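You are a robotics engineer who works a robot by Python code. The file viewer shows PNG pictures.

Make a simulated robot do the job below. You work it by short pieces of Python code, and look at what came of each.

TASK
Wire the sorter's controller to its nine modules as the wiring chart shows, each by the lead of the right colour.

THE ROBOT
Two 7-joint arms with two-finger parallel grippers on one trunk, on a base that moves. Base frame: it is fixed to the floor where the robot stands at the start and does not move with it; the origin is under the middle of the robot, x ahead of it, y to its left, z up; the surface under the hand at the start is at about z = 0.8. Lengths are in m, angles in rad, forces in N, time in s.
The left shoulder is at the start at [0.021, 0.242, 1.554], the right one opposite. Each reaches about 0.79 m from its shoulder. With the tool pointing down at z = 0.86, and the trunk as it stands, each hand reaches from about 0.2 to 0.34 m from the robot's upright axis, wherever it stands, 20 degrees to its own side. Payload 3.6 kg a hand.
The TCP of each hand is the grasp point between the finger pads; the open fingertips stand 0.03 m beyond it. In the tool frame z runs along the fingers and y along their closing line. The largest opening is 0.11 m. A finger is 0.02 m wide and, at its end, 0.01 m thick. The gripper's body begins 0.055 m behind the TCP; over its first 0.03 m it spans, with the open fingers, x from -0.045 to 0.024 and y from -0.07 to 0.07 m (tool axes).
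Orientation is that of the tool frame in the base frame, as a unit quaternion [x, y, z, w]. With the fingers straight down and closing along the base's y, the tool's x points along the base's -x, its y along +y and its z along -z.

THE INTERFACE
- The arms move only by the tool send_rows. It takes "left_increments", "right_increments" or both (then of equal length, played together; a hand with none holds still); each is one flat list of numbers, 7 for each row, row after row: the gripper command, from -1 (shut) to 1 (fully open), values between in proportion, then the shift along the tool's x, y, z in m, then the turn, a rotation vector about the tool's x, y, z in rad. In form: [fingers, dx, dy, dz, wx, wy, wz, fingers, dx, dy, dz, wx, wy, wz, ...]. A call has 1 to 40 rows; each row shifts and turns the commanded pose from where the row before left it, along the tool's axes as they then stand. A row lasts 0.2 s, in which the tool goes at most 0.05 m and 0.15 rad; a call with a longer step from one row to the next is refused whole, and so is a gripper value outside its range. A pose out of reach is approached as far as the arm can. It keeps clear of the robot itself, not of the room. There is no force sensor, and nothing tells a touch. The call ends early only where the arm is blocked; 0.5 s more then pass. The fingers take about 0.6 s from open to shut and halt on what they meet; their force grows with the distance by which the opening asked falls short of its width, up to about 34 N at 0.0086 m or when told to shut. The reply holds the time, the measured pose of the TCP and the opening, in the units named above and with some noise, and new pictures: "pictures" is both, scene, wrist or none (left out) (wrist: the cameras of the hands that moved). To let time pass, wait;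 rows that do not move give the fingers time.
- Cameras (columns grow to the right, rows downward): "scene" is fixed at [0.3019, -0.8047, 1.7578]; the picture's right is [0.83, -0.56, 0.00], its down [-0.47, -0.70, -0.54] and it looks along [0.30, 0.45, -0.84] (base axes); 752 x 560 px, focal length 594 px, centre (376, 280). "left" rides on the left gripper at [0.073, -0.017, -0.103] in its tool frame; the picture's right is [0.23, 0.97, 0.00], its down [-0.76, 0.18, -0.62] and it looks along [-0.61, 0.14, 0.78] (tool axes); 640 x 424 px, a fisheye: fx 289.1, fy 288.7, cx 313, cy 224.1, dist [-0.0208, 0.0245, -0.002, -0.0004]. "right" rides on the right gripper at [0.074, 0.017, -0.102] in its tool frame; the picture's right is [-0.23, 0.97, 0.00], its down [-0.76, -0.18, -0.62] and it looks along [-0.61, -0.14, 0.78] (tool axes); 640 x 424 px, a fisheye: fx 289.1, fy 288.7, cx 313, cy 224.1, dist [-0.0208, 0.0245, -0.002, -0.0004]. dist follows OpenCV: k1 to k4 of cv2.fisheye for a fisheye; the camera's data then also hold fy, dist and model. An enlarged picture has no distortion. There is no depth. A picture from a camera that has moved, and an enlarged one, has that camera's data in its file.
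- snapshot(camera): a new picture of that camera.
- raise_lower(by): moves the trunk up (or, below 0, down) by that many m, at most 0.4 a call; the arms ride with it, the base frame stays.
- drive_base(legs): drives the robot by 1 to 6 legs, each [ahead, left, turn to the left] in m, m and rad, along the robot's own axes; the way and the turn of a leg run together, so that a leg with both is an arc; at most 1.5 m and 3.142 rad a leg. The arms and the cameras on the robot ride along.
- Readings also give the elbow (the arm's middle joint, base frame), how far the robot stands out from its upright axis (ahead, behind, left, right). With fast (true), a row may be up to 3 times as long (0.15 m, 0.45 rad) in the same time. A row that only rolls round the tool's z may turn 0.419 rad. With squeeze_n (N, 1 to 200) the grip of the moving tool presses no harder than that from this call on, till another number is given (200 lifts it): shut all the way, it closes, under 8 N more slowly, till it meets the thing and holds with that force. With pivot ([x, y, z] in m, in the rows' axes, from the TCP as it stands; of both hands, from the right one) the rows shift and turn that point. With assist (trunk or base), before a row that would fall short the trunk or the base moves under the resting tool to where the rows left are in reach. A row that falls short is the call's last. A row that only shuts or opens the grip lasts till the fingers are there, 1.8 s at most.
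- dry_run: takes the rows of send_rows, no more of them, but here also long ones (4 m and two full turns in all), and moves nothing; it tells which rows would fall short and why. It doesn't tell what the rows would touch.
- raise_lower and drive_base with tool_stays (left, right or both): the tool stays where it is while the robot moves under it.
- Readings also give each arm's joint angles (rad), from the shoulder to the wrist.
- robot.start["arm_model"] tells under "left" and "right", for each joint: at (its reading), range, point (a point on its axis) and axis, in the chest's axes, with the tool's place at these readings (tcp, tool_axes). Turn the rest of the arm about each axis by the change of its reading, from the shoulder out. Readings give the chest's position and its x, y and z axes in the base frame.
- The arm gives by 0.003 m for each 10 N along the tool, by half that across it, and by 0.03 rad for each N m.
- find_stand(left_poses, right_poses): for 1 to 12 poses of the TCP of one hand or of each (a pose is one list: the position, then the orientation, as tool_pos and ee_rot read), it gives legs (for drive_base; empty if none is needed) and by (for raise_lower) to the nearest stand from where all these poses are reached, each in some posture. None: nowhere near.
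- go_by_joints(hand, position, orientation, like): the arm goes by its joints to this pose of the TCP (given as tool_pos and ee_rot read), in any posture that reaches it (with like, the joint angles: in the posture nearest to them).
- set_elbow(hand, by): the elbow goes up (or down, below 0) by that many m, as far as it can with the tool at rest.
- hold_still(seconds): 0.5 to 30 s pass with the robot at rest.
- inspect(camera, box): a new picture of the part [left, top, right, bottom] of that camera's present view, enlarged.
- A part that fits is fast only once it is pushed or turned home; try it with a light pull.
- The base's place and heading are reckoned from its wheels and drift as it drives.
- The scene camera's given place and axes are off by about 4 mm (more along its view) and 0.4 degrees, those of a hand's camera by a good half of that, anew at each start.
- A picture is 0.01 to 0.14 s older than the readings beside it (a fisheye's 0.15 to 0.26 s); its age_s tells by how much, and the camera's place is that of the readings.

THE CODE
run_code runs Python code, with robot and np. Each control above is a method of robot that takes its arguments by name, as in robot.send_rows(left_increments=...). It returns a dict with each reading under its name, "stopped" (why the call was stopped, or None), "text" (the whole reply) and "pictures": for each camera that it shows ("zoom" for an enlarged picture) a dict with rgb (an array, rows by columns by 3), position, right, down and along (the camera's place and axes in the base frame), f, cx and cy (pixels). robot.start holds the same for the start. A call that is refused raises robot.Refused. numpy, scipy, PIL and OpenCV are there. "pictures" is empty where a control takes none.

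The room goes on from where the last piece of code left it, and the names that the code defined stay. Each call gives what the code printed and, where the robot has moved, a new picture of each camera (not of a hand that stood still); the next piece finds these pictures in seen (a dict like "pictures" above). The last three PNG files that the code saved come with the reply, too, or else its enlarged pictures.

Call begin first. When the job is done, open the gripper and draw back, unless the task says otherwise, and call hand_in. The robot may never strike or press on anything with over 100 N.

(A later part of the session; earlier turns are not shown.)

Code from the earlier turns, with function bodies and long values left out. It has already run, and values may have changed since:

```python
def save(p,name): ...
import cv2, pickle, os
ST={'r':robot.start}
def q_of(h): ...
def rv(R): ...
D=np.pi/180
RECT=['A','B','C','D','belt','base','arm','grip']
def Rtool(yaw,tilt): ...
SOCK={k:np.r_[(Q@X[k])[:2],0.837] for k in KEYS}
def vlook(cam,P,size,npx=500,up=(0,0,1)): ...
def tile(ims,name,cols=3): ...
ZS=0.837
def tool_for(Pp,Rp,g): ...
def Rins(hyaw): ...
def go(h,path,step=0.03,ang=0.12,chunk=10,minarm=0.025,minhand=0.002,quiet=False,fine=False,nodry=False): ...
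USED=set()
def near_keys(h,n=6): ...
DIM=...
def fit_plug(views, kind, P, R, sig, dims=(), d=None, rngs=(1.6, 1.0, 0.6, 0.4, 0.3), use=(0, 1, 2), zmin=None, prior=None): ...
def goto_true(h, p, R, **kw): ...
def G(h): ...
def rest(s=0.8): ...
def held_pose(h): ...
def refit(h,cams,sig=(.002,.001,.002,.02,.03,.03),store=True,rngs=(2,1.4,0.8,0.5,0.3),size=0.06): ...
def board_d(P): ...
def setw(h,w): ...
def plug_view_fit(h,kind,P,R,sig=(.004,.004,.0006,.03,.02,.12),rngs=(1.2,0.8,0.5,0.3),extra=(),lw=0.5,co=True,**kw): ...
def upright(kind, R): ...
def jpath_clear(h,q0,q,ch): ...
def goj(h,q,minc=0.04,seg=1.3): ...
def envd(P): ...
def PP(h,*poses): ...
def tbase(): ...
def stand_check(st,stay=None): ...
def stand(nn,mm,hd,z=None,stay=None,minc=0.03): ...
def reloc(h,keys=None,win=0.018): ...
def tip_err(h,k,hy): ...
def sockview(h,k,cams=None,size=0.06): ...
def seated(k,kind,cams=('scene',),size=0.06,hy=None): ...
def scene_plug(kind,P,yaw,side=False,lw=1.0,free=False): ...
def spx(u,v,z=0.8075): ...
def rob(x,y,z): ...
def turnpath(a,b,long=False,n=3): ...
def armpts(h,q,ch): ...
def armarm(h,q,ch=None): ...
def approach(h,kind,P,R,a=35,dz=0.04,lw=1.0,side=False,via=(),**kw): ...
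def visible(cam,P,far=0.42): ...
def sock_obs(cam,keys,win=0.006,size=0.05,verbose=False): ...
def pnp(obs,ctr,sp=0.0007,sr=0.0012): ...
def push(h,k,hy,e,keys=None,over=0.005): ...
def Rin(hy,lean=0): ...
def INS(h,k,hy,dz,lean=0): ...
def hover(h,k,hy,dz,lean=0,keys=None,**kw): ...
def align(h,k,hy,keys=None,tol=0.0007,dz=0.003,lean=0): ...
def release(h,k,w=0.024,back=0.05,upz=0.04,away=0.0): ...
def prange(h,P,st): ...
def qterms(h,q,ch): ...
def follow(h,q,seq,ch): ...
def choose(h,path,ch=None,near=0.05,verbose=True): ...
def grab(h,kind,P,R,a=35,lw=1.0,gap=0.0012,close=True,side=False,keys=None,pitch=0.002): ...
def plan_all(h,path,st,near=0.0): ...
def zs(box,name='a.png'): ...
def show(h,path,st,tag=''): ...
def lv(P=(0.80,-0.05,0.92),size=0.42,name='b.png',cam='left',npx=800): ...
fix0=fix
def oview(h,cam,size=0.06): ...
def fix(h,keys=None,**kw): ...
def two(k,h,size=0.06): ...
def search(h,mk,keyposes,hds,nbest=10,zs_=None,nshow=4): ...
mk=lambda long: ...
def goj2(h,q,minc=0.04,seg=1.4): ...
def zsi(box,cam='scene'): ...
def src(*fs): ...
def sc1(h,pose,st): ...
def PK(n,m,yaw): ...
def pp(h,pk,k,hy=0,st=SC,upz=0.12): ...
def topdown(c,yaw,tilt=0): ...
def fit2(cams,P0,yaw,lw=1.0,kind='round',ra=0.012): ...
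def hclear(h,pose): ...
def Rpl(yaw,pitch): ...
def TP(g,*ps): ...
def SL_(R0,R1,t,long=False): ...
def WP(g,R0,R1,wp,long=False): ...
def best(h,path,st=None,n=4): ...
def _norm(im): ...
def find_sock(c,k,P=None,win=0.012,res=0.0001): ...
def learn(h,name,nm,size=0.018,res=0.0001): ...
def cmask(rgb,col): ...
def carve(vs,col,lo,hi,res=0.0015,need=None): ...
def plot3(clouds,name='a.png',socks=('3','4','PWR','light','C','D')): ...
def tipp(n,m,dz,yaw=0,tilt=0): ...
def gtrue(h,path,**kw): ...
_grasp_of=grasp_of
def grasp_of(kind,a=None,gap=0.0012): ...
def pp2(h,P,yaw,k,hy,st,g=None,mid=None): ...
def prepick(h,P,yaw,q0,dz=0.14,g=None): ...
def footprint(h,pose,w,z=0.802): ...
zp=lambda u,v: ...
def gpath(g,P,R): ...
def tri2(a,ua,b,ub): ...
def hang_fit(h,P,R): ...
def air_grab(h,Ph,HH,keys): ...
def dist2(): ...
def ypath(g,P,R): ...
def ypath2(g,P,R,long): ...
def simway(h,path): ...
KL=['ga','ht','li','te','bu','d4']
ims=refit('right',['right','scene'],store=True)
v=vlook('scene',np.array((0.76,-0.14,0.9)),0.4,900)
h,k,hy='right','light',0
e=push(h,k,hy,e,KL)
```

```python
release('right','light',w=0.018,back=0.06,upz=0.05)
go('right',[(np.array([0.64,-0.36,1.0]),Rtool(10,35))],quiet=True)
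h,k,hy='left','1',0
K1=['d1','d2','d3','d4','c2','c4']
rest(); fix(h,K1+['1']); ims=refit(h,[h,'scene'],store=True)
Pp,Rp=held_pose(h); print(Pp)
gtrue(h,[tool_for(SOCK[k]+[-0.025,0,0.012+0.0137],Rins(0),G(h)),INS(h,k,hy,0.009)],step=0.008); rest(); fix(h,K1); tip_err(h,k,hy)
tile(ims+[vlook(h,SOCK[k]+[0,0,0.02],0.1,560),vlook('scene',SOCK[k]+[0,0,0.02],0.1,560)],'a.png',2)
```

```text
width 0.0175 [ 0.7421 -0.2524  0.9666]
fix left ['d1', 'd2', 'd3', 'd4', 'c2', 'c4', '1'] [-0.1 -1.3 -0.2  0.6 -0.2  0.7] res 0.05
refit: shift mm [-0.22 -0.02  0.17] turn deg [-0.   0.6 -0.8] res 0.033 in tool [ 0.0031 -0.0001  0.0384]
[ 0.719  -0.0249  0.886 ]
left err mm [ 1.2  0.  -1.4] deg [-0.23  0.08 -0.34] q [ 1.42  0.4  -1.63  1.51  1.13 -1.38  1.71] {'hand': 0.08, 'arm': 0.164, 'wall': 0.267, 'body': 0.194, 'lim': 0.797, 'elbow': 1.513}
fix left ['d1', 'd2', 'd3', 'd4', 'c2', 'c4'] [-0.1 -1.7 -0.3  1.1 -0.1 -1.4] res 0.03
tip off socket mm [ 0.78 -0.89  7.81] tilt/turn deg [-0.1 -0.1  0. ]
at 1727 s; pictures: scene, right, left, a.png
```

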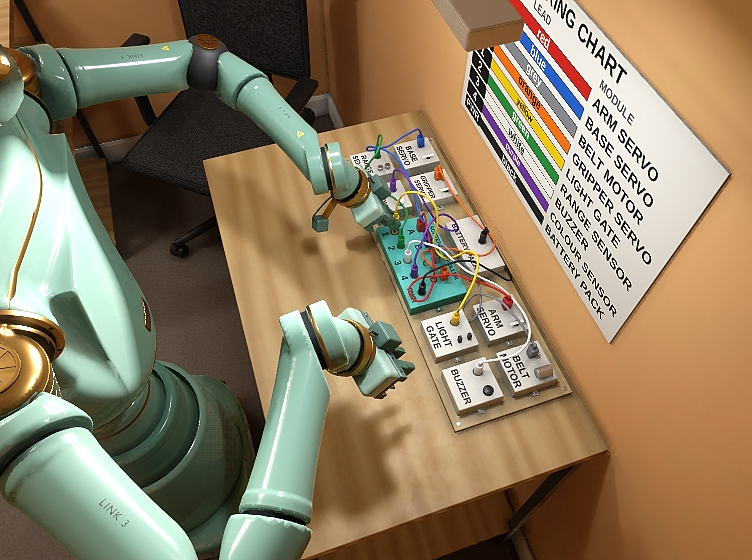

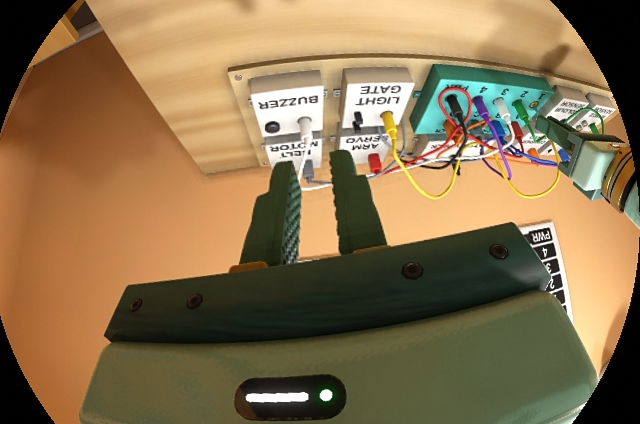

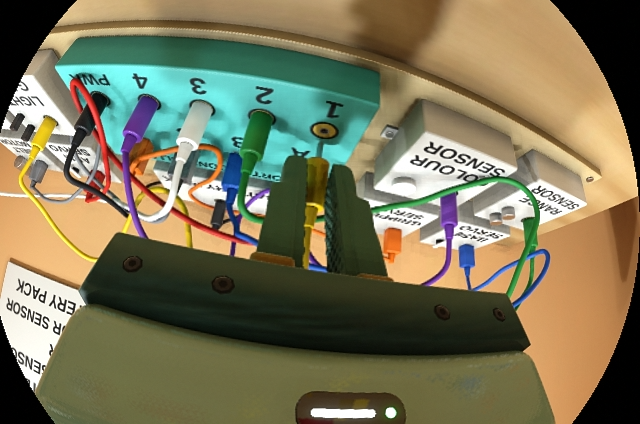

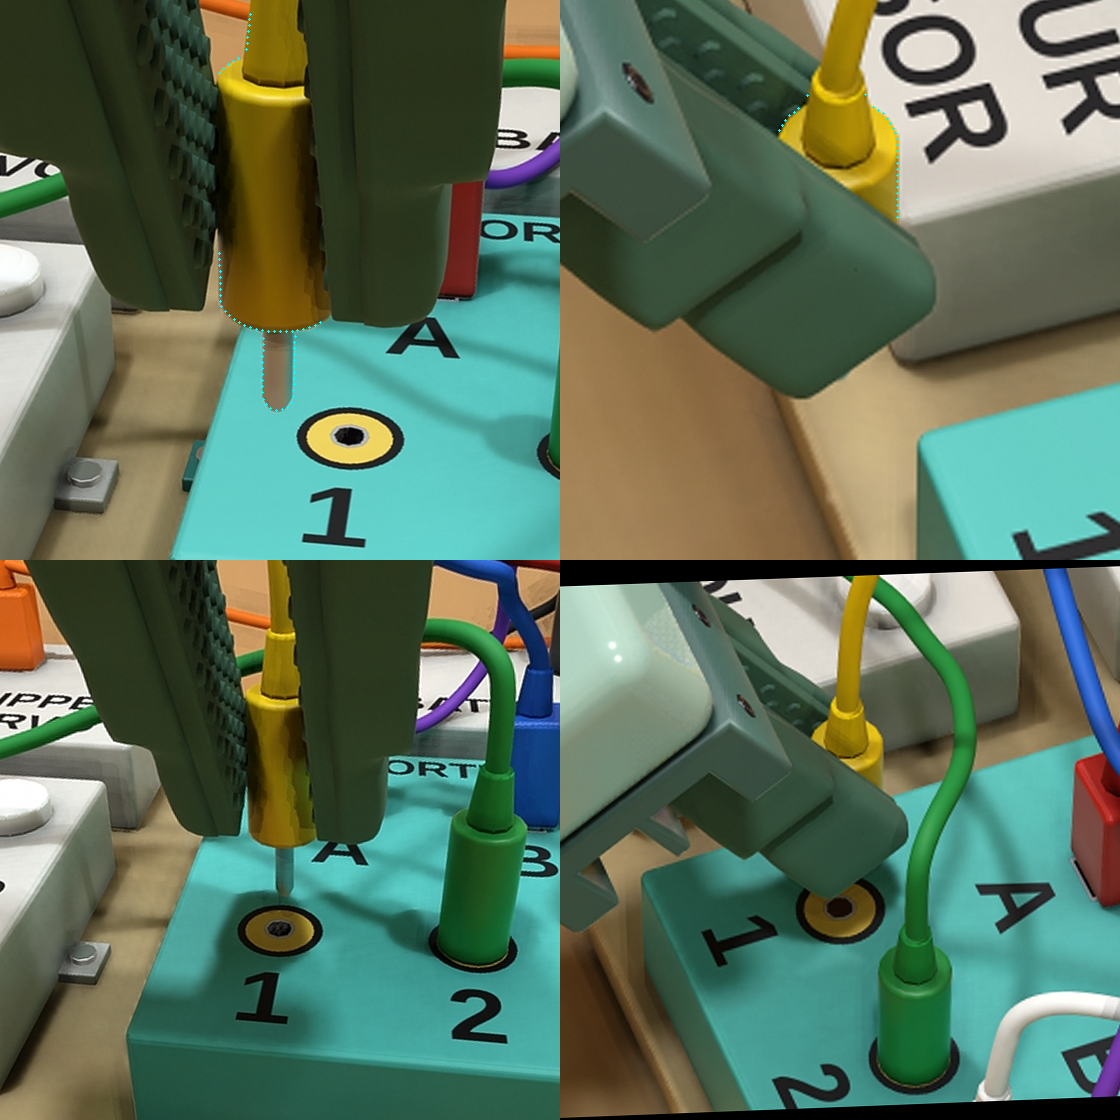

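```python
e=align(h,k,hy,K1,tol=0.0006); e=push(h,k,hy,e,K1); rest(); fix(h,K1)
tile([vlook(h,SOCK[k]+[0,0,0.012],0.07,560),vlook('scene',SOCK[k]+[0,0,0.012],0.09,560)],'a.png')
```

```text
fix left ['d1', 'd2', 'd3', 'd4', 'c2', 'c4'] [ 0.4 -1.6 -0.   2.  -0.2 -0.7] res 0.05
tip off socket mm [0.52 0.86 3.39] tilt/turn deg [-0.2 -0.1  0. ]
fix left ['d1', 'd2', 'd3', 'd4', 'c2', 'c4'] [ 0.9 -1.2  0.4  0.5 -0.3 -1. ] res 0.02
tip off socket mm [-0.4  -0.12  3.15] tilt/turn deg [0.5 0.4 0. ]
fix left ['d1', 'd2', 'd3', 'd4', 'c2', 'c4'] [-0.1 -1.9 -1.3  1.1 -0.2 -1.2] res 0.03
  asked -4.5 tip off socket mm [ 0.12  0.   -3.78] tilt/turn deg [ 0.4 -0.   0. ]
fix left ['d1', 'd2', 'd3', 'd4', 'c2', 'c4'] [-0.1 -1.1  0.   1.4 -0.3 -0.4] res 0.04
  asked -13.7 tip off socket mm [ 0.07 -0.01 -9.47] tilt/turn deg [ 0.4 -0.6  0. ]
fix left ['d1', 'd2', 'd3', 'd4', 'c2', 'c4'] [-0.1 -0.5 -0.2  1.8 -0.3 -0.5] res 0.04
  asked -18.7 tip off socket mm [  0.07  -0.   -13.94] tilt/turn deg [ 0.4 -0.6  0. ]
fix left ['d1', 'd2', 'd3', 'd4', 'c2', 'c4'] [-0.1 -2.4  0.1  0.6 -0.4 -0.5] res 0.04
  asked -11.7 tip off socket mm [ -0.06   0.   -13.89] tilt/turn deg [0.4 0.2 0. ]
  after light pull: moved 0.04 mm
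fix left ['d1', 'd2', 'd3', 'd4', 'c2', 'c4'] [ 0.5 -1.   0.8  1.9 -0.3 -0.7] res 0.05
at 1737 s; pictures: scene, left, a.png
```

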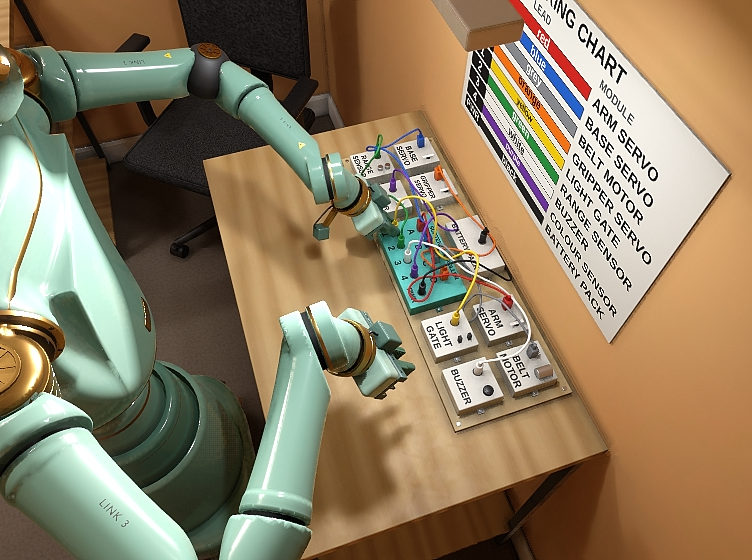

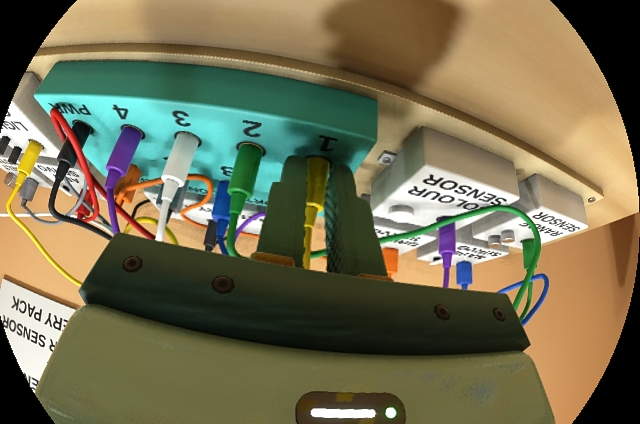

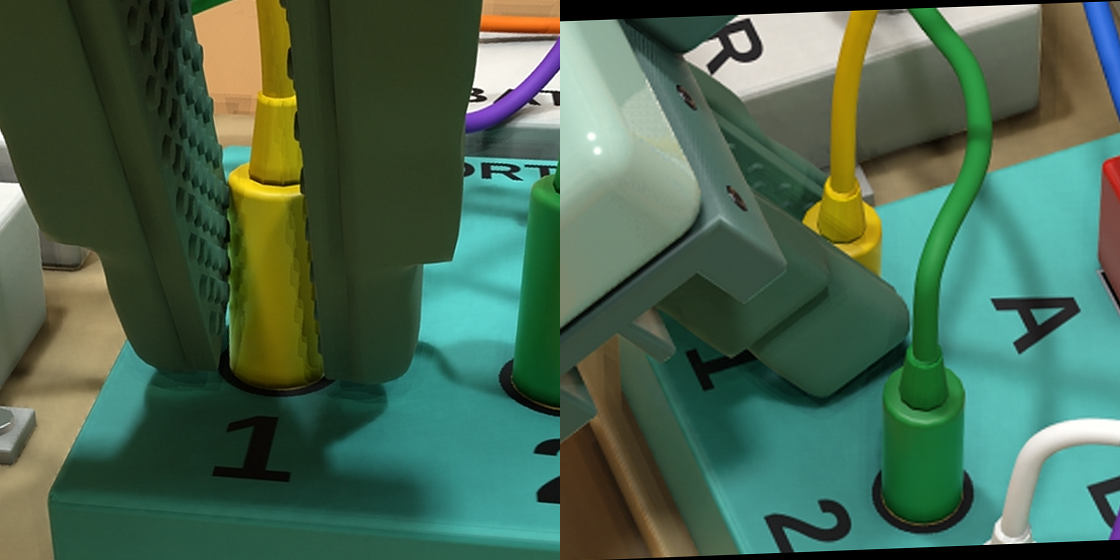

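```python
release('left','1',w=0.018,back=0.06,upz=0.05)
go('left',[(np.array([0.64,0.10,1.0]),Rtool(-10,35))],quiet=True); rest(1.0)
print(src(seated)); print(SOCK.keys(), USED)
ims=[]
for k in SOCK:
    v=vlook('scene',SOCK[k]+[0,0,0.014],0.07,330); im=v['rgb'].copy(); cv2.putText(im,k,(5,25),0,0.8,(255,0,255),2); ims.append(im)
tile(ims[:9],'a.png',3); tile(ims[9:],'b.png',3)
```

```text
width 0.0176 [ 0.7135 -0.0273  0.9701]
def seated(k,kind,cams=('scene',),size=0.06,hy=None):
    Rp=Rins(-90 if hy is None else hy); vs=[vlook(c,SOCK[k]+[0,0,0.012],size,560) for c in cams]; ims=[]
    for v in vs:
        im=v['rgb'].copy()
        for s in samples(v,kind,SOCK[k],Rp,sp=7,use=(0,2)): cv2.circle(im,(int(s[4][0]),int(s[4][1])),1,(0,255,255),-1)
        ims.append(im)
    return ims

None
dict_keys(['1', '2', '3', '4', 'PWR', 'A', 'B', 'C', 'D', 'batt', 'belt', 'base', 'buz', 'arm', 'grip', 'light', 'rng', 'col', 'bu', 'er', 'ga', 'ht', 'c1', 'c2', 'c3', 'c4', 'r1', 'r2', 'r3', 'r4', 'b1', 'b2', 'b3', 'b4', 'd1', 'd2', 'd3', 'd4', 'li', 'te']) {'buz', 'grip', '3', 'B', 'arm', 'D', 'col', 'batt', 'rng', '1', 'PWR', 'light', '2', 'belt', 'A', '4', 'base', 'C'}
at 1744 s; pictures: scene, left, a.png
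```

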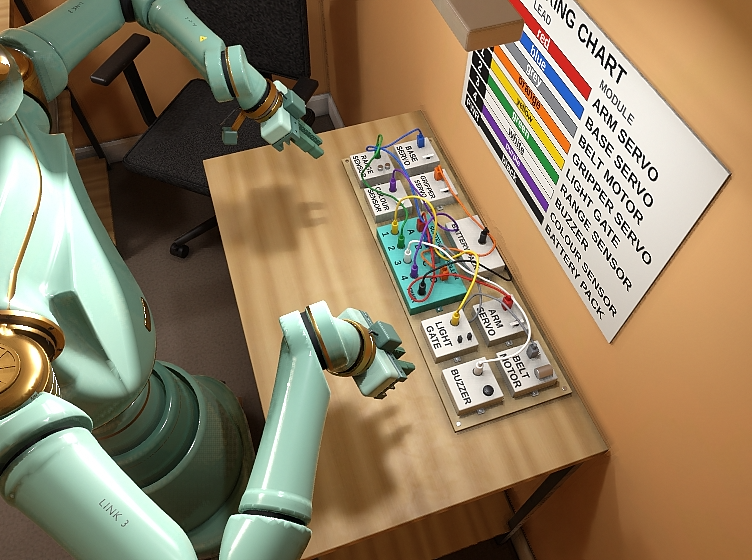

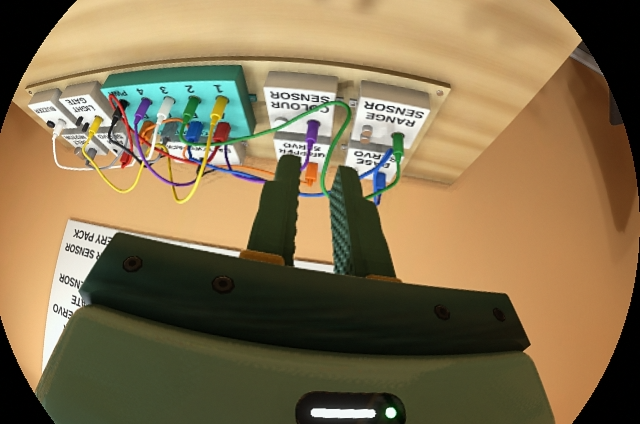

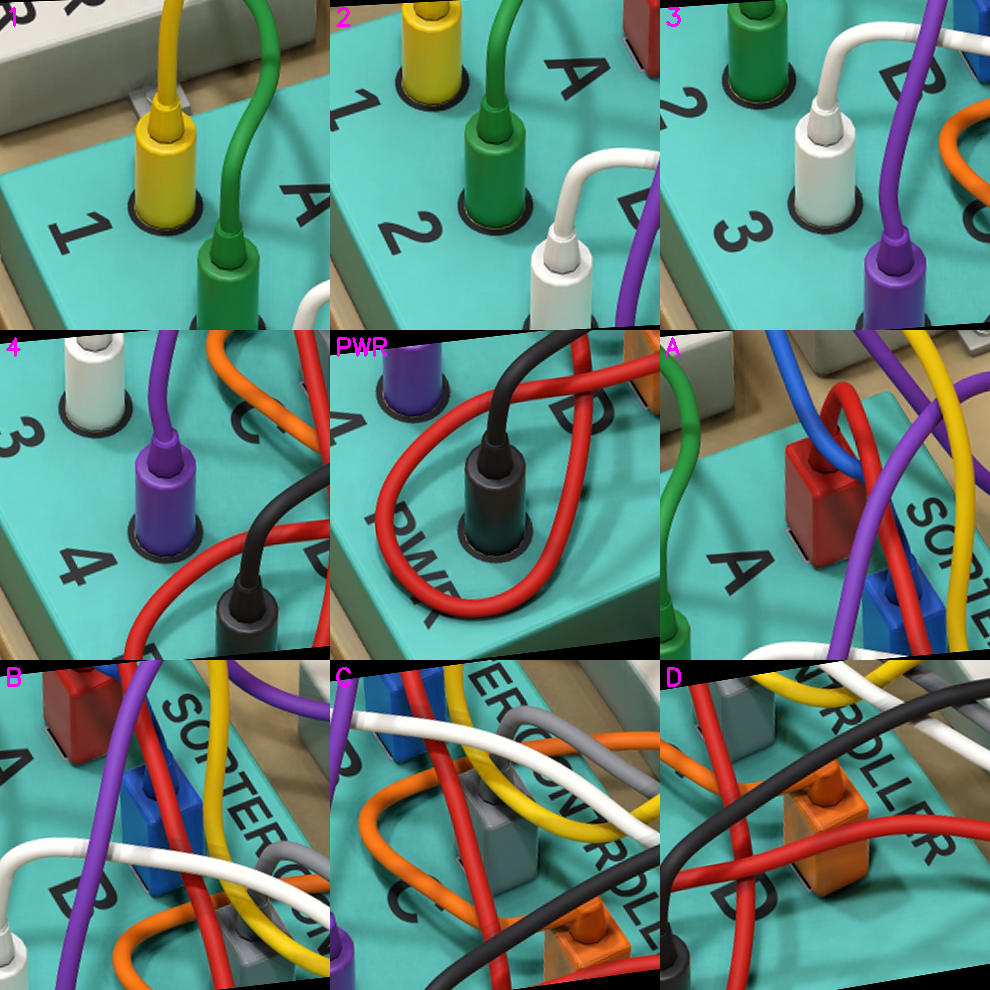

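```python
KEYS=list(SOCK)[:18]
tile(ims[9:18],'b.png',3)
for k in KEYS:
    kind='rect' if k in RECT else 'round'
    if kind not in DIM: print(DIM.keys()); break
    v=vlook('scene',SOCK[k]+[0,0,0.014],0.06,560)
    try:
        P,R,_,e=fit_plug([v],kind,SOCK[k].copy(),Rins(-90),(1e-4,1e-4,.003,1e-4,1e-4,1e-4),rngs=(2,1.4,0.8,0.5,0.3),zmin=ZS)
        print(k,kind,np.round((P-SOCK[k])*1000,2),'res %.3f'%e)
    except Exception as ex: print(k,ex)
```

```text
1 round [-0.02 -0.46 -0.01] res 0.028
2 round [-0.04 -0.11 -0.01] res 0.051
3 round [-0.06 -0.28 -0.02] res 0.030
4 round [-0.01 -0.28 -0.01] res 0.058
PWR round [-0.03 -0.2  -0.01] res 0.055
A rect [ 0.13 -0.23  0.04] res 0.071
B rect [-0.01  0.89 -0.  ] res 0.072
C rect [ 0.1  -0.12  0.04] res 0.035
D rect [ 0.03 -0.51  0.01] res 0.029
batt round [-0.02  0.11 -0.01] res 0.041
belt rect [-0.07 -0.27 -0.03] res 0.035
base rect [-0.04  1.36 -0.02] res 0.048
buz round [-0.11 -0.43 -0.03] res 0.040
arm rect [0.02 0.01 0.  ] res 0.063
grip rect [ 0.01 -0.09  0.  ] res 0.067
light round [-0.03 -0.45 -0.01] res 0.064
rng round [-0.   -0.22 -0.  ] res 0.044
col round [-0.06 -0.21 -0.02] res 0.055
at 1744 s; pictures: b.png
```

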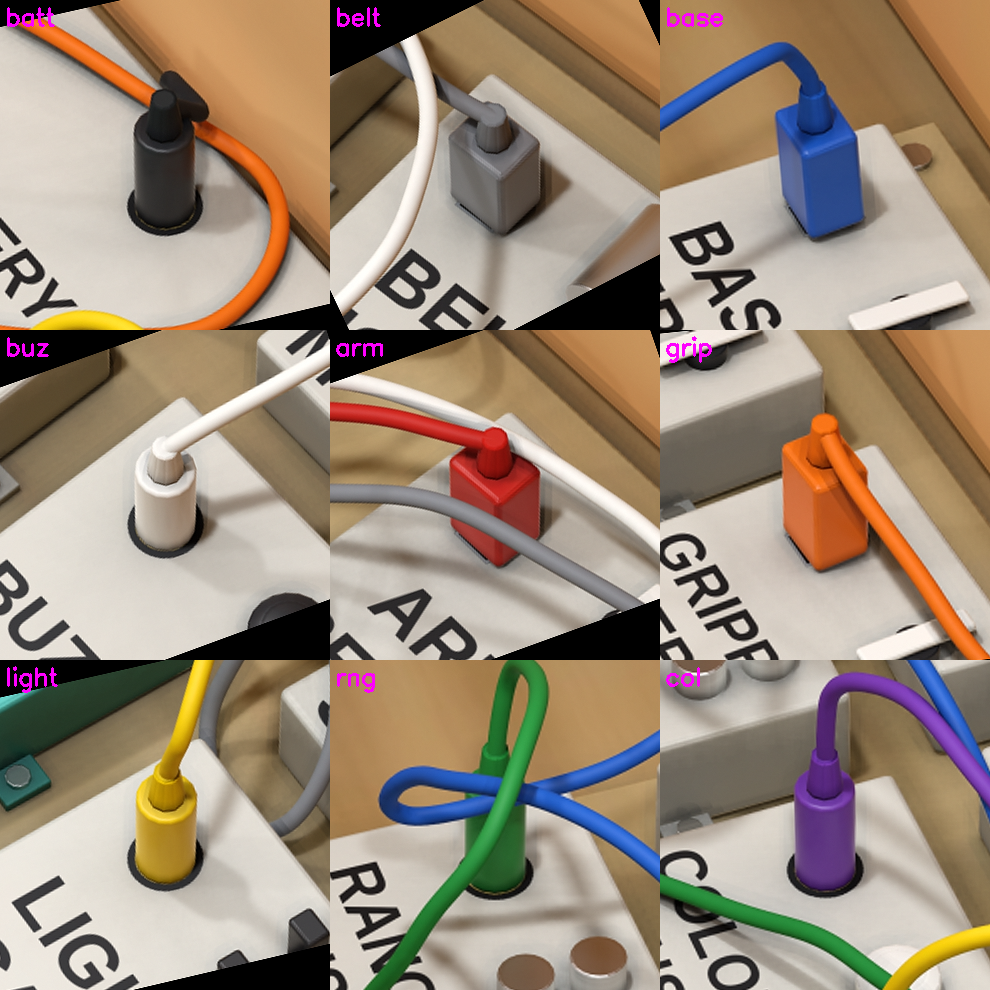

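```python
print(DIM)
for k in KEYS:
    kind='rect' if k in RECT else 'round'
    v=vlook('scene',SOCK[k]+[0,0,0.014],0.06,560)
    P,R,_,e=fit_plug([v],kind,SOCK[k].copy(),Rins(-90),(.003,2e-4,2e-4,1e-4,1e-4,1e-4),rngs=(2,1.4,0.8,0.5,0.3),zmin=ZS)
    print(k,kind,np.round((P-SOCK[k])*1000,2),'res %.3f'%e,SOCK[k])
ims=[]
for k in ['base','grip','B','A']: ims+=seated(k,'rect',size=0.05)
tile(ims,'a.png',2)
```

```text
{'rect': {'L': 0.0256, 'W': 0.013, 'H': 0.015, 'l': 0.0128, 'w': 0.0119, 'h': 0.0078, 'c': 0.0016, 'sl': 0.01, 'r1': 0.0039, 'r2': 0.0028}, 'round': {'L': 0.0264, 'W': 0.0128, 'H': 0.0128, 'l': 0.0137, 'w': 0.0035, 'h': 0.0035, 'c': 0.001, 'sl': 0.01, 'r1': 0.0039, 'r2': 0.0028}}
1 round [ 0.12 -0.05 -0.56] res 0.027 [ 0.7642 -0.0295  0.837 ]
2 round [-0.01  0.02 -0.23] res 0.062 [ 0.7642 -0.0655  0.837 ]
3 round [ 0.03 -0.03 -0.4 ] res 0.025 [ 0.7642 -0.1016  0.837 ]
4 round [ 0.08 -0.04 -0.98] res 0.034 [ 0.7642 -0.1376  0.837 ]
PWR round [ 0.03 -0.02 -1.11] res 0.035 [ 0.7642 -0.1776  0.837 ]
A rect [ 0.36 -0.17  0.06] res 0.060 [ 0.8142 -0.0395  0.837 ]
B rect [-0.28  0.14  0.83] res 0.078 [ 0.8142 -0.0795  0.837 ]
C rect [ 0.15 -0.09  0.1 ] res 0.035 [ 0.8142 -0.1196  0.837 ]
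D rect [ 0.26 -0.16 -1.06] res 0.048 [ 0.8142 -0.1596  0.837 ]
batt round [-0.06  0.05  0.04] res 0.034 [ 0.9173 -0.1056  0.837 ]
belt rect [ 0.03 -0.05 -1.21] res 0.032 [ 0.8973 -0.3548  0.837 ]
base rect [-0.43  0.2   1.07] res 0.045 [0.8973 0.1759 0.837 ]
buz round [ 0.07 -0.07 -0.49] res 0.021 [ 0.7972 -0.3549  0.837 ]
arm rect [0.03 0.   0.02] res 0.055 [ 0.8973 -0.2547  0.837 ]
grip rect [ 0.03 -0.01 -0.07] res 0.064 [0.8973 0.0757 0.837 ]
light round [ 0.17 -0.12 -0.96] res 0.034 [ 0.7972 -0.2547  0.837 ]
rng round [ 0.04 -0.01 -0.24] res 0.043 [0.7972 0.1758 0.837 ]
col round [-0.02  0.02 -0.35] res 0.060 [0.7972 0.0756 0.837 ]
at 1744 s; pictures: a.png
```

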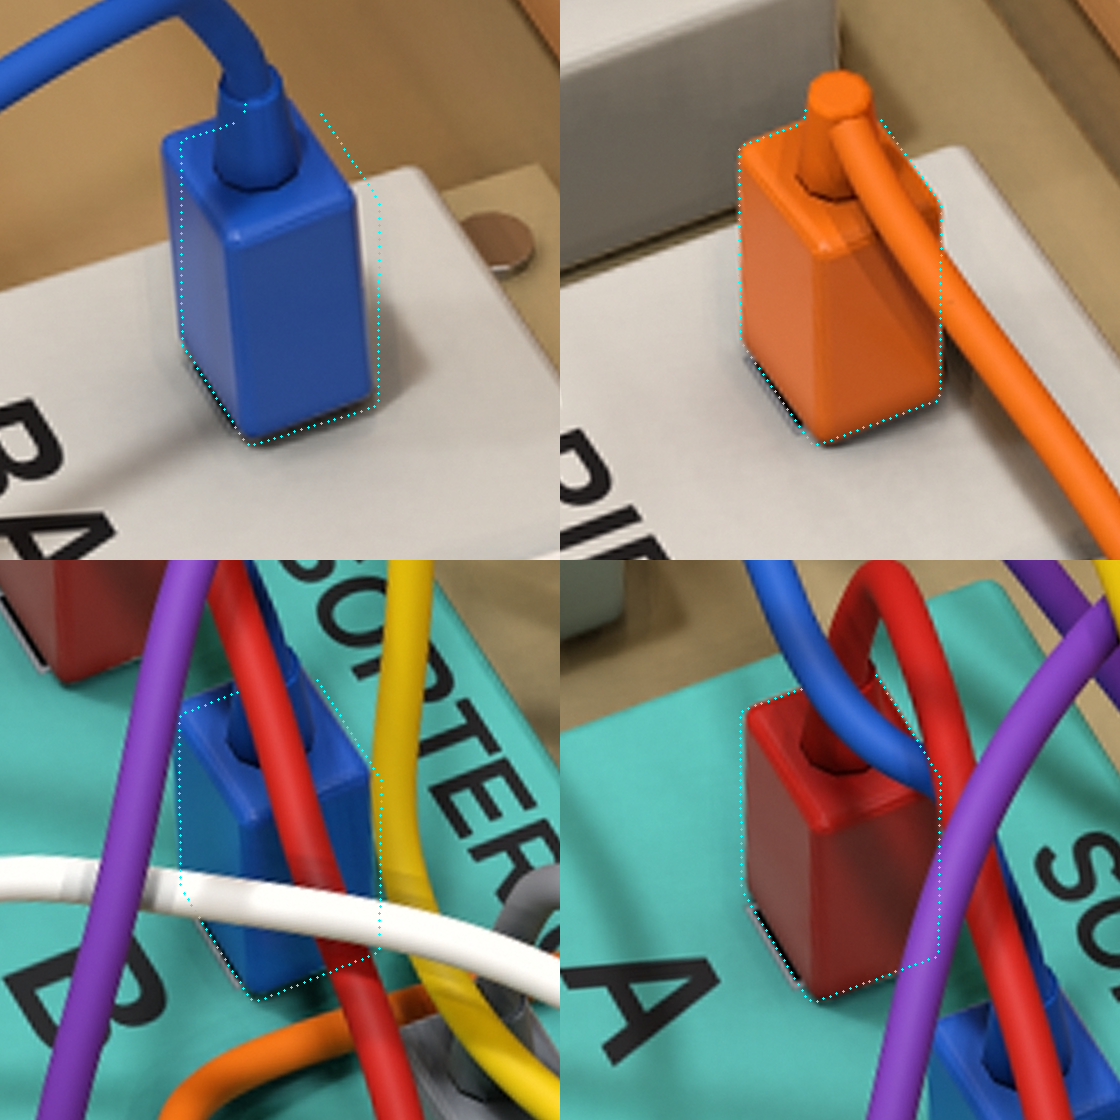

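```python
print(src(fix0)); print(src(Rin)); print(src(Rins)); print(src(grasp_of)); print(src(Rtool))
go('left',[(np.array([0.68,0.26,0.97]),Rtool(-20,45))],quiet=True); rest(1.0)
try: fix('left')
except Exception as ex: print(ex)
vs=[vlook(c,SOCK['base']+[0,0,0.014],0.06,560) for c in ('left','scene')]
tile(vs,'a.png',2)
```

```text
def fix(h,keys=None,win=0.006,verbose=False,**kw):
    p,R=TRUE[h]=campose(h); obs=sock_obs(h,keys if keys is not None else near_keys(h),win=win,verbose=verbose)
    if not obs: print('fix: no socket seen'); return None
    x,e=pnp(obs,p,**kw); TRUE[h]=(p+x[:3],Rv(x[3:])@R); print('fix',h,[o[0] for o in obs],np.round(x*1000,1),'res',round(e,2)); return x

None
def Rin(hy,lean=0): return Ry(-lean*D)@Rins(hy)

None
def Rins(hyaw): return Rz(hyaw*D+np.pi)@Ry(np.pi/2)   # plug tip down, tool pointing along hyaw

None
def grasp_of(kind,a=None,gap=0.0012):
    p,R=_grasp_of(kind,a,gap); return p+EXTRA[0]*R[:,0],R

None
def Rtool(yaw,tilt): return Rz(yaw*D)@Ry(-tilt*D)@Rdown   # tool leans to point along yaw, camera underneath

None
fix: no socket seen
at 1746 s; pictures: scene, left, a.png
```

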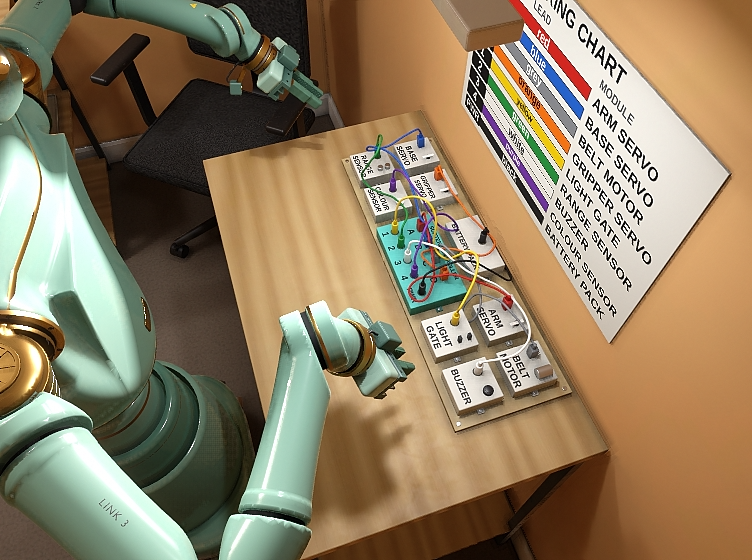

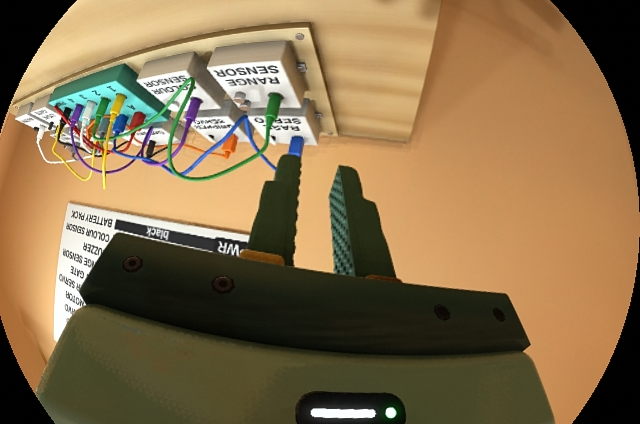

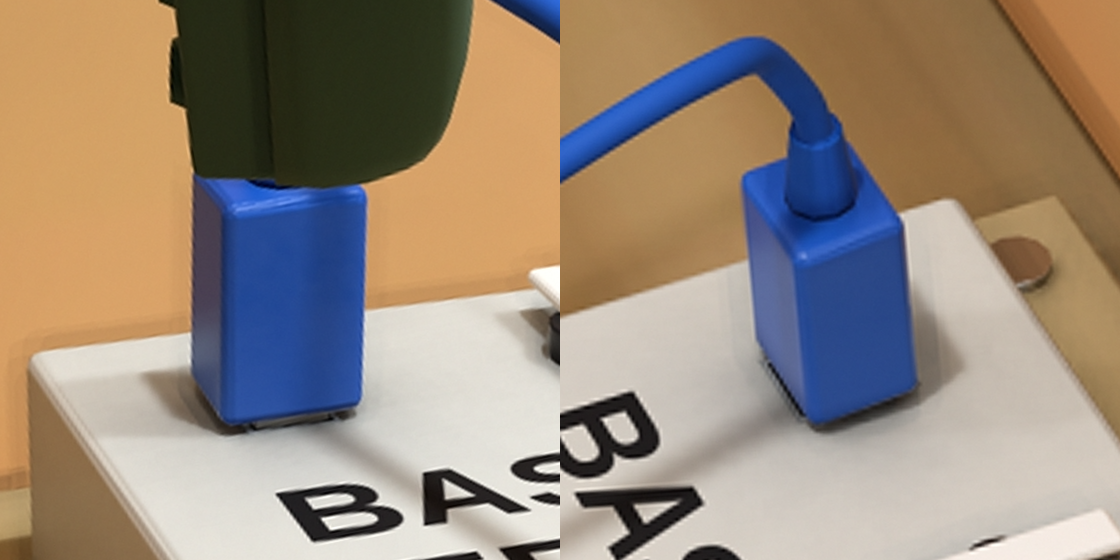

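```python
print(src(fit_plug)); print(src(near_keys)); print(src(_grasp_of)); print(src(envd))
for k in SOCK:
    if k not in KEYS: print(k,SOCK[k])
gr=grasp_of('rect',35*D); print(gr)
for hy in (-90,0):
    pose=tool_for(SOCK['base'],Rins(hy),gr); print(hy,pose[0],hclear('left',pose))
```

```text
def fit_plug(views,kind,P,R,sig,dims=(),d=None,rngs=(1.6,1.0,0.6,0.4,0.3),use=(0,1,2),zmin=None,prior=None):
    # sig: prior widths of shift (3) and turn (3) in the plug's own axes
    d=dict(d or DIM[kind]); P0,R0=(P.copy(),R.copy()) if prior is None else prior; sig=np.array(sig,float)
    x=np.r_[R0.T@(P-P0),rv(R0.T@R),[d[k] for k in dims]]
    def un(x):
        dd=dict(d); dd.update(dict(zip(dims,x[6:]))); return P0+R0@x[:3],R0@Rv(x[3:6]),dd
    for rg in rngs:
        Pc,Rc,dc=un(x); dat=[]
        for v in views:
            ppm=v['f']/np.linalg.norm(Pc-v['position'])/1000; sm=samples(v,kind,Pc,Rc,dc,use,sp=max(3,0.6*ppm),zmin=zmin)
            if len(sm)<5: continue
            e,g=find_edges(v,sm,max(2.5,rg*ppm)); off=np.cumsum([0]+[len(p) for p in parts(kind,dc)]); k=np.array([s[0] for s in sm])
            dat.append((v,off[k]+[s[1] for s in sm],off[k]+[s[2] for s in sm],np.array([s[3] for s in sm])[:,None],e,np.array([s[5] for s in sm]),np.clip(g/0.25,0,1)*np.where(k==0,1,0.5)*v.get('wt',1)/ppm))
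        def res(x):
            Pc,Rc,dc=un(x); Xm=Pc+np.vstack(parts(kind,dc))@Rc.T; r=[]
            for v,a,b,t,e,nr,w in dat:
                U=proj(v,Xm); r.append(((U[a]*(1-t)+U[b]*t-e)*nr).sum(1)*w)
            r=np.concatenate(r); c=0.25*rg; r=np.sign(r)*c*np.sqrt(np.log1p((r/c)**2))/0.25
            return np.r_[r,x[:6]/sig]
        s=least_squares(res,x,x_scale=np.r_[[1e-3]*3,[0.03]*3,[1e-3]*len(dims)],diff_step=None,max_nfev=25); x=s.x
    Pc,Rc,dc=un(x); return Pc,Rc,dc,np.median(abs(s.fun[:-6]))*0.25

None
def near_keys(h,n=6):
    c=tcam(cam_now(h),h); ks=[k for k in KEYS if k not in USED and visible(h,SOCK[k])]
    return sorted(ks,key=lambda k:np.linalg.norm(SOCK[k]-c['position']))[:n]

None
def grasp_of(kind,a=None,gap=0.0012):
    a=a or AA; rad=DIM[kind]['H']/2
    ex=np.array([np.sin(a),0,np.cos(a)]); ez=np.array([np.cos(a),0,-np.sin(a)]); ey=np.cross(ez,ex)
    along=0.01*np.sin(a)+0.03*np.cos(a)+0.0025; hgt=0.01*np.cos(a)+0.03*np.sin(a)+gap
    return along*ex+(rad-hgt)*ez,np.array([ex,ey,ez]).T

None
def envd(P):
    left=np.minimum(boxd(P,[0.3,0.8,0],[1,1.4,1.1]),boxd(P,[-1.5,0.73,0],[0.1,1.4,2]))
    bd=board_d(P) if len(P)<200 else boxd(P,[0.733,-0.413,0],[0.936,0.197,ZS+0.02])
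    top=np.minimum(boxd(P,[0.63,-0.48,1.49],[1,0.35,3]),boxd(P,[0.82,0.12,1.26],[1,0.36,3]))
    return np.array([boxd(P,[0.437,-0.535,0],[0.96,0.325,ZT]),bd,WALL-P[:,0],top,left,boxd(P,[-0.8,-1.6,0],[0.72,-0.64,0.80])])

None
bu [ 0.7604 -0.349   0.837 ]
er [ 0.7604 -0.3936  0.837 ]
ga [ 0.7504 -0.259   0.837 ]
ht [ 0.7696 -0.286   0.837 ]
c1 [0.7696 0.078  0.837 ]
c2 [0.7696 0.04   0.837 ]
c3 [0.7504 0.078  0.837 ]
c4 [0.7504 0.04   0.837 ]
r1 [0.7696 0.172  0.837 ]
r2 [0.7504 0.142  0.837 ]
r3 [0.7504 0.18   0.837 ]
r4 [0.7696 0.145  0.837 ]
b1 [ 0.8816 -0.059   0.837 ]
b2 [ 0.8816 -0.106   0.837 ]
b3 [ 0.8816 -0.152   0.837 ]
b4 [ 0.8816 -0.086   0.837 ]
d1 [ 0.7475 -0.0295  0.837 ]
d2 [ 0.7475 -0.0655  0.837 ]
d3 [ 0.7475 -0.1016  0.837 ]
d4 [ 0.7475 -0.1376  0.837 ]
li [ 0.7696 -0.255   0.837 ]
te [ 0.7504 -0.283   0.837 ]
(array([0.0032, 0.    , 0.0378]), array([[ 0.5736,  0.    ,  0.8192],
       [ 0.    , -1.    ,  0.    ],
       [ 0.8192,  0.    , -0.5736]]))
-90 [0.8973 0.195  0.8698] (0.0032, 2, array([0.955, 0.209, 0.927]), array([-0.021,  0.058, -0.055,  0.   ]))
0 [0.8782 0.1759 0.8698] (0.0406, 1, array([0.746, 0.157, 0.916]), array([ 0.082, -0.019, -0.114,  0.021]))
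at 1746 s; pictures: none, as the robot has not moved
```

```python
setw('left',0.04); rest(0.6)
fix('left',['r1','r2','r3','r4','c1','c3','c4','d1'])
def pfit(k,cams,kind='rect',size=0.05):
    vs=[]
    for c in cams:
        v=vlook(c,SOCK[k]+[0,0,0.014],size,560)
        if c!='scene': v['width']=ST['r'][c+'_width']+0.001
        vs.append(v)
    R0=Rins(-90); P,R,_,e=fit_plug(vs,kind,SOCK[k].copy(),R0,(.003,7e-4,7e-4,0.03,0.08,0.08),rngs=(3,2,1.4,0.8,0.5,0.3),zmin=ZS)
    print(k,'off mm',np.round((P-SOCK[k])*1000,2),'turn deg',np.round(rv(R@R0.T)/D,1),'res %.3f'%e)
    return P,R,vs
ims=[]
for k in ['base','grip','A','B']:
    P,R,vs=pfit(k,('left','scene')); ims.append(vs[0])
tile(ims,'a.png',2)
```

```text
fix left ['r1', 'r2', 'r3', 'r4', 'c3', 'c4', 'd1'] [ 0.7 -0.7 -0.1  0.3 -0.4 -1. ] res 0.13
base off mm [-0.2  -0.    1.39] turn deg [-0.4 -5.1 -0.3] res 0.056
grip off mm [ 0.21 -0.2  -0.07] turn deg [-0.7 -0.9  0.1] res 0.030
A off mm [ 0.5  -0.41  0.19] turn deg [-1.  -1.4  0.8] res 0.064
B off mm [0.05 0.01 0.3 ] turn deg [-2.5 -1.9 -0.1] res 0.035
at 1748 s; pictures: scene, left, a.png
```

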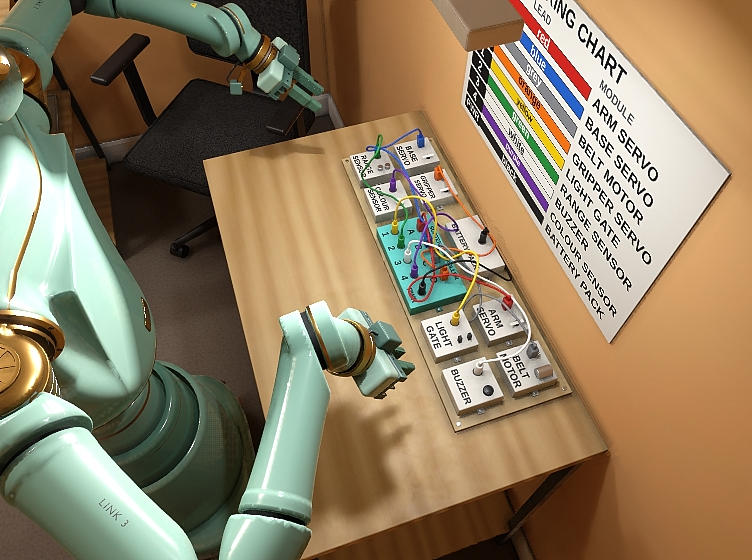

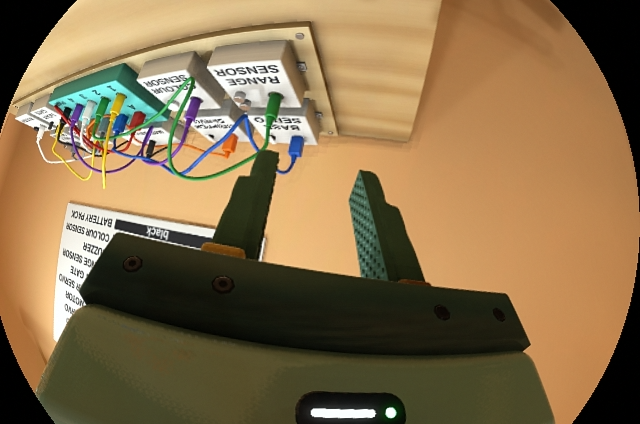

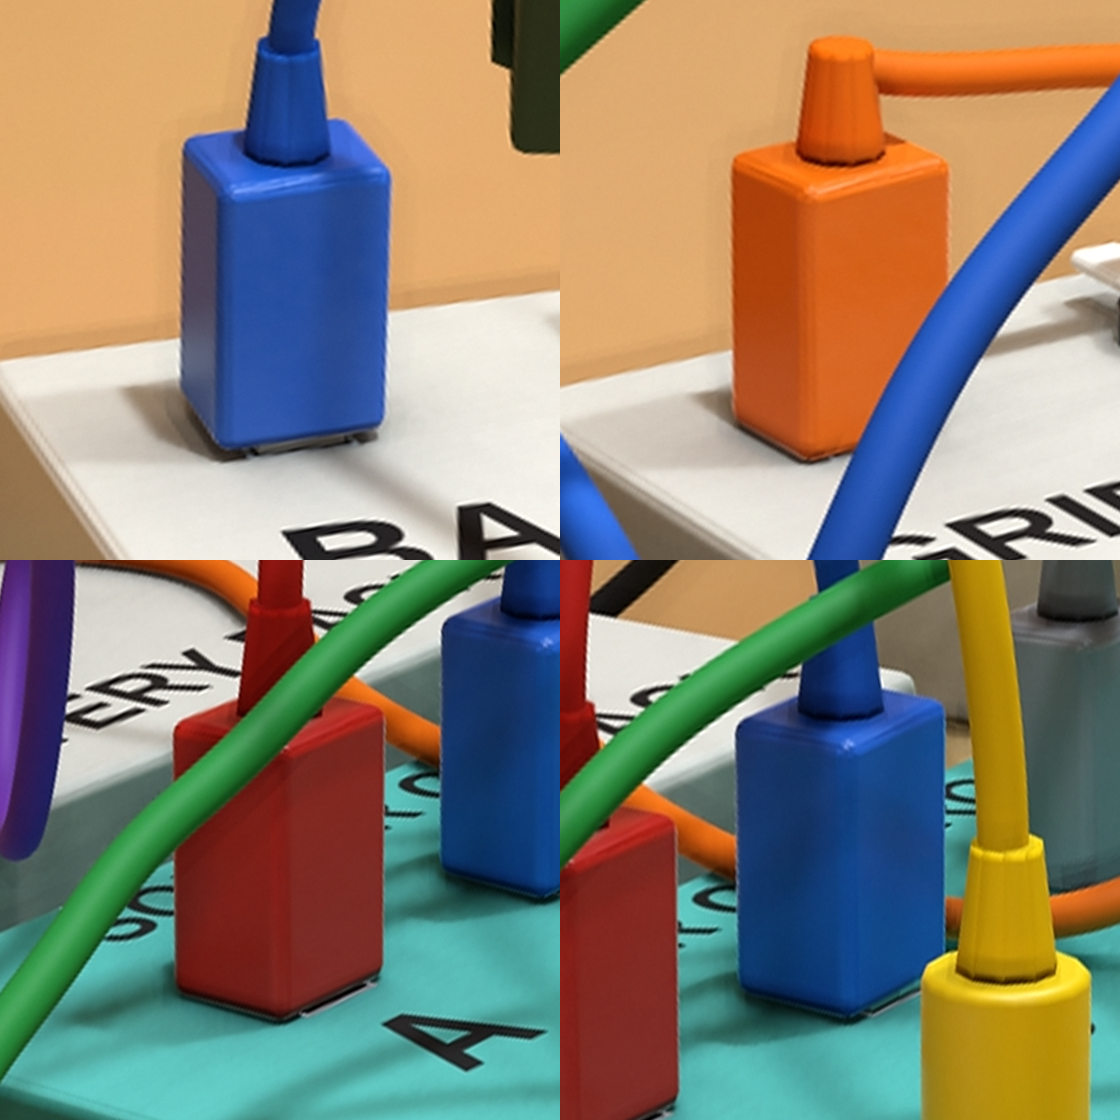

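```python
Pb,Rb,_=pfit('base',('left','scene'))
for lean in (0,2,5):
    pose=tool_for(SOCK['base'],Rin(-90,lean),gr); print(lean,pose[0],hclear('left',pose))
gs=grasp_of('rect',35*D)
T0=tool_for(Pb,Rb,gs)
pre=[(T0[0]+np.array([-0.06,0.09,0.06]),T0[1]),(T0[0]-0.05*T0[1][:,2],T0[1]),T0]
simway('left',pre)
print('--- steep')
g2=grasp_of('rect',12*D); T1=tool_for(SOCK['base'],Rins(0),g2); print(g2[0],hclear('left',T1))
simway('left',[(T1[0]+[-0.03,0,0.12],T1[1]),T1])
```

```text
base off mm [-0.22  0.    1.38] turn deg [-0.4 -5.1 -0.3] res 0.054
0 [0.8973 0.195  0.8698] (0.0032, 2, array([0.955, 0.209, 0.927]), array([-0.021,  0.058, -0.055,  0.   ]))
2 [0.8962 0.195  0.8698] (0.0055, 2, array([0.953, 0.244, 0.905]), array([ 0.021,  0.058, -0.055,  0.   ]))
5 [0.8945 0.195  0.8697] (0.0091, 2, array([0.949, 0.244, 0.908]), array([ 0.021,  0.058, -0.055,  0.   ]))
Traceback (most recent call last):
  File "code360", line 7, in <module>
    simway('left',pre)
    ~~~~~~^^^^^^^^^^^^
  File "code347", line 2, in simway
    p0,R0=tpose(h); seq=interp(p0,R0,path,0.03,0.12); q=q_of(h); ch=tchest(); o='left' if h=='right' else 'right'
          ~~~~~^^^
  File "code9", line 20, in tpose
    def tpose(h): p,R=pose(h); return T(p),TR(R)
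                      ~~~~^^^
TypeError: 'tuple' object is not callable
at 1748 s; pictures: 5002_zoom.png, 5003_zoom.png
```

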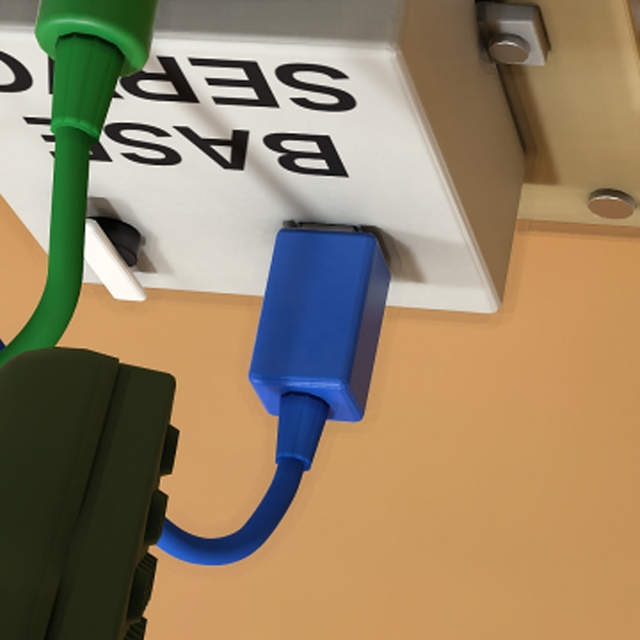

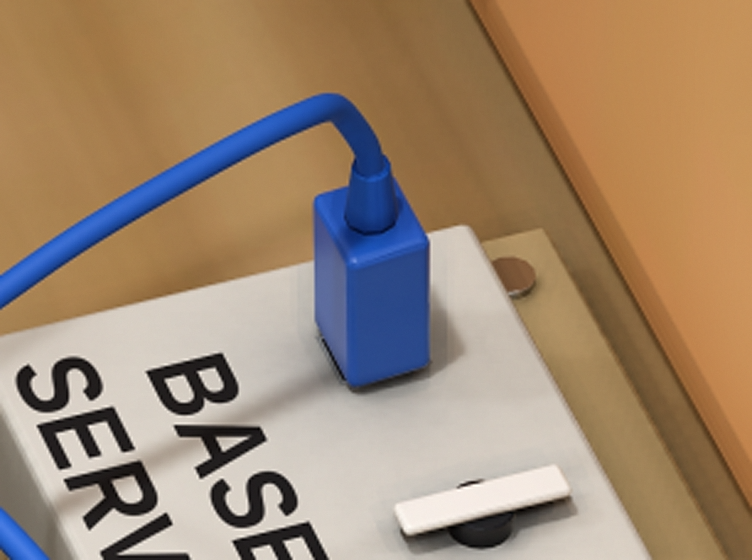

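```python
import linecache,re,types
names=[k for k in linecache.cache if k.startswith('code')]; print(len(names))
allsrc={k:''.join(linecache.cache[k][2]) for k in names}
for k,s in allsrc.items():
    for m in re.finditer(r'^def pose\(.*(\n[ ]+.*)*',s,re.M): print(k,m.group(0))
sus={'gr','gs','T0','T1','g2','pre','Pb','Rb','tip','KEYS','KL','K1','pl','lean','kind','pose','vs','pathR','names'}
def gl(c):
    import dis
    s={i.argval for i in dis.get_instructions(c) if i.opname=='LOAD_GLOBAL'}
    for x in c.co_consts:
        if isinstance(x,types.CodeType): s|=gl(x)
    return s
for n_,f_ in list(globals().items()):
    if isinstance(f_,types.FunctionType) and f_.__code__.co_filename.startswith('code'):
        u_=gl(f_.__code__)&sus
        if u_: print(n_,u_)
```

```text
362
code3 def pose(h,r=None):
    r=r or ST['r']; return np.array(r[h+'_tool_pos']),Rot.from_quat(r[h+'_ee_rot']).as_matrix()
move0 {'pose'}
tpose {'pose'}
cam_now {'pose'}
move {'pose'}
BA {'KEYS'}
plan_rows {'pose'}
near_keys {'KEYS'}
at 1748 s; pictures: none, as the robot has not moved
```

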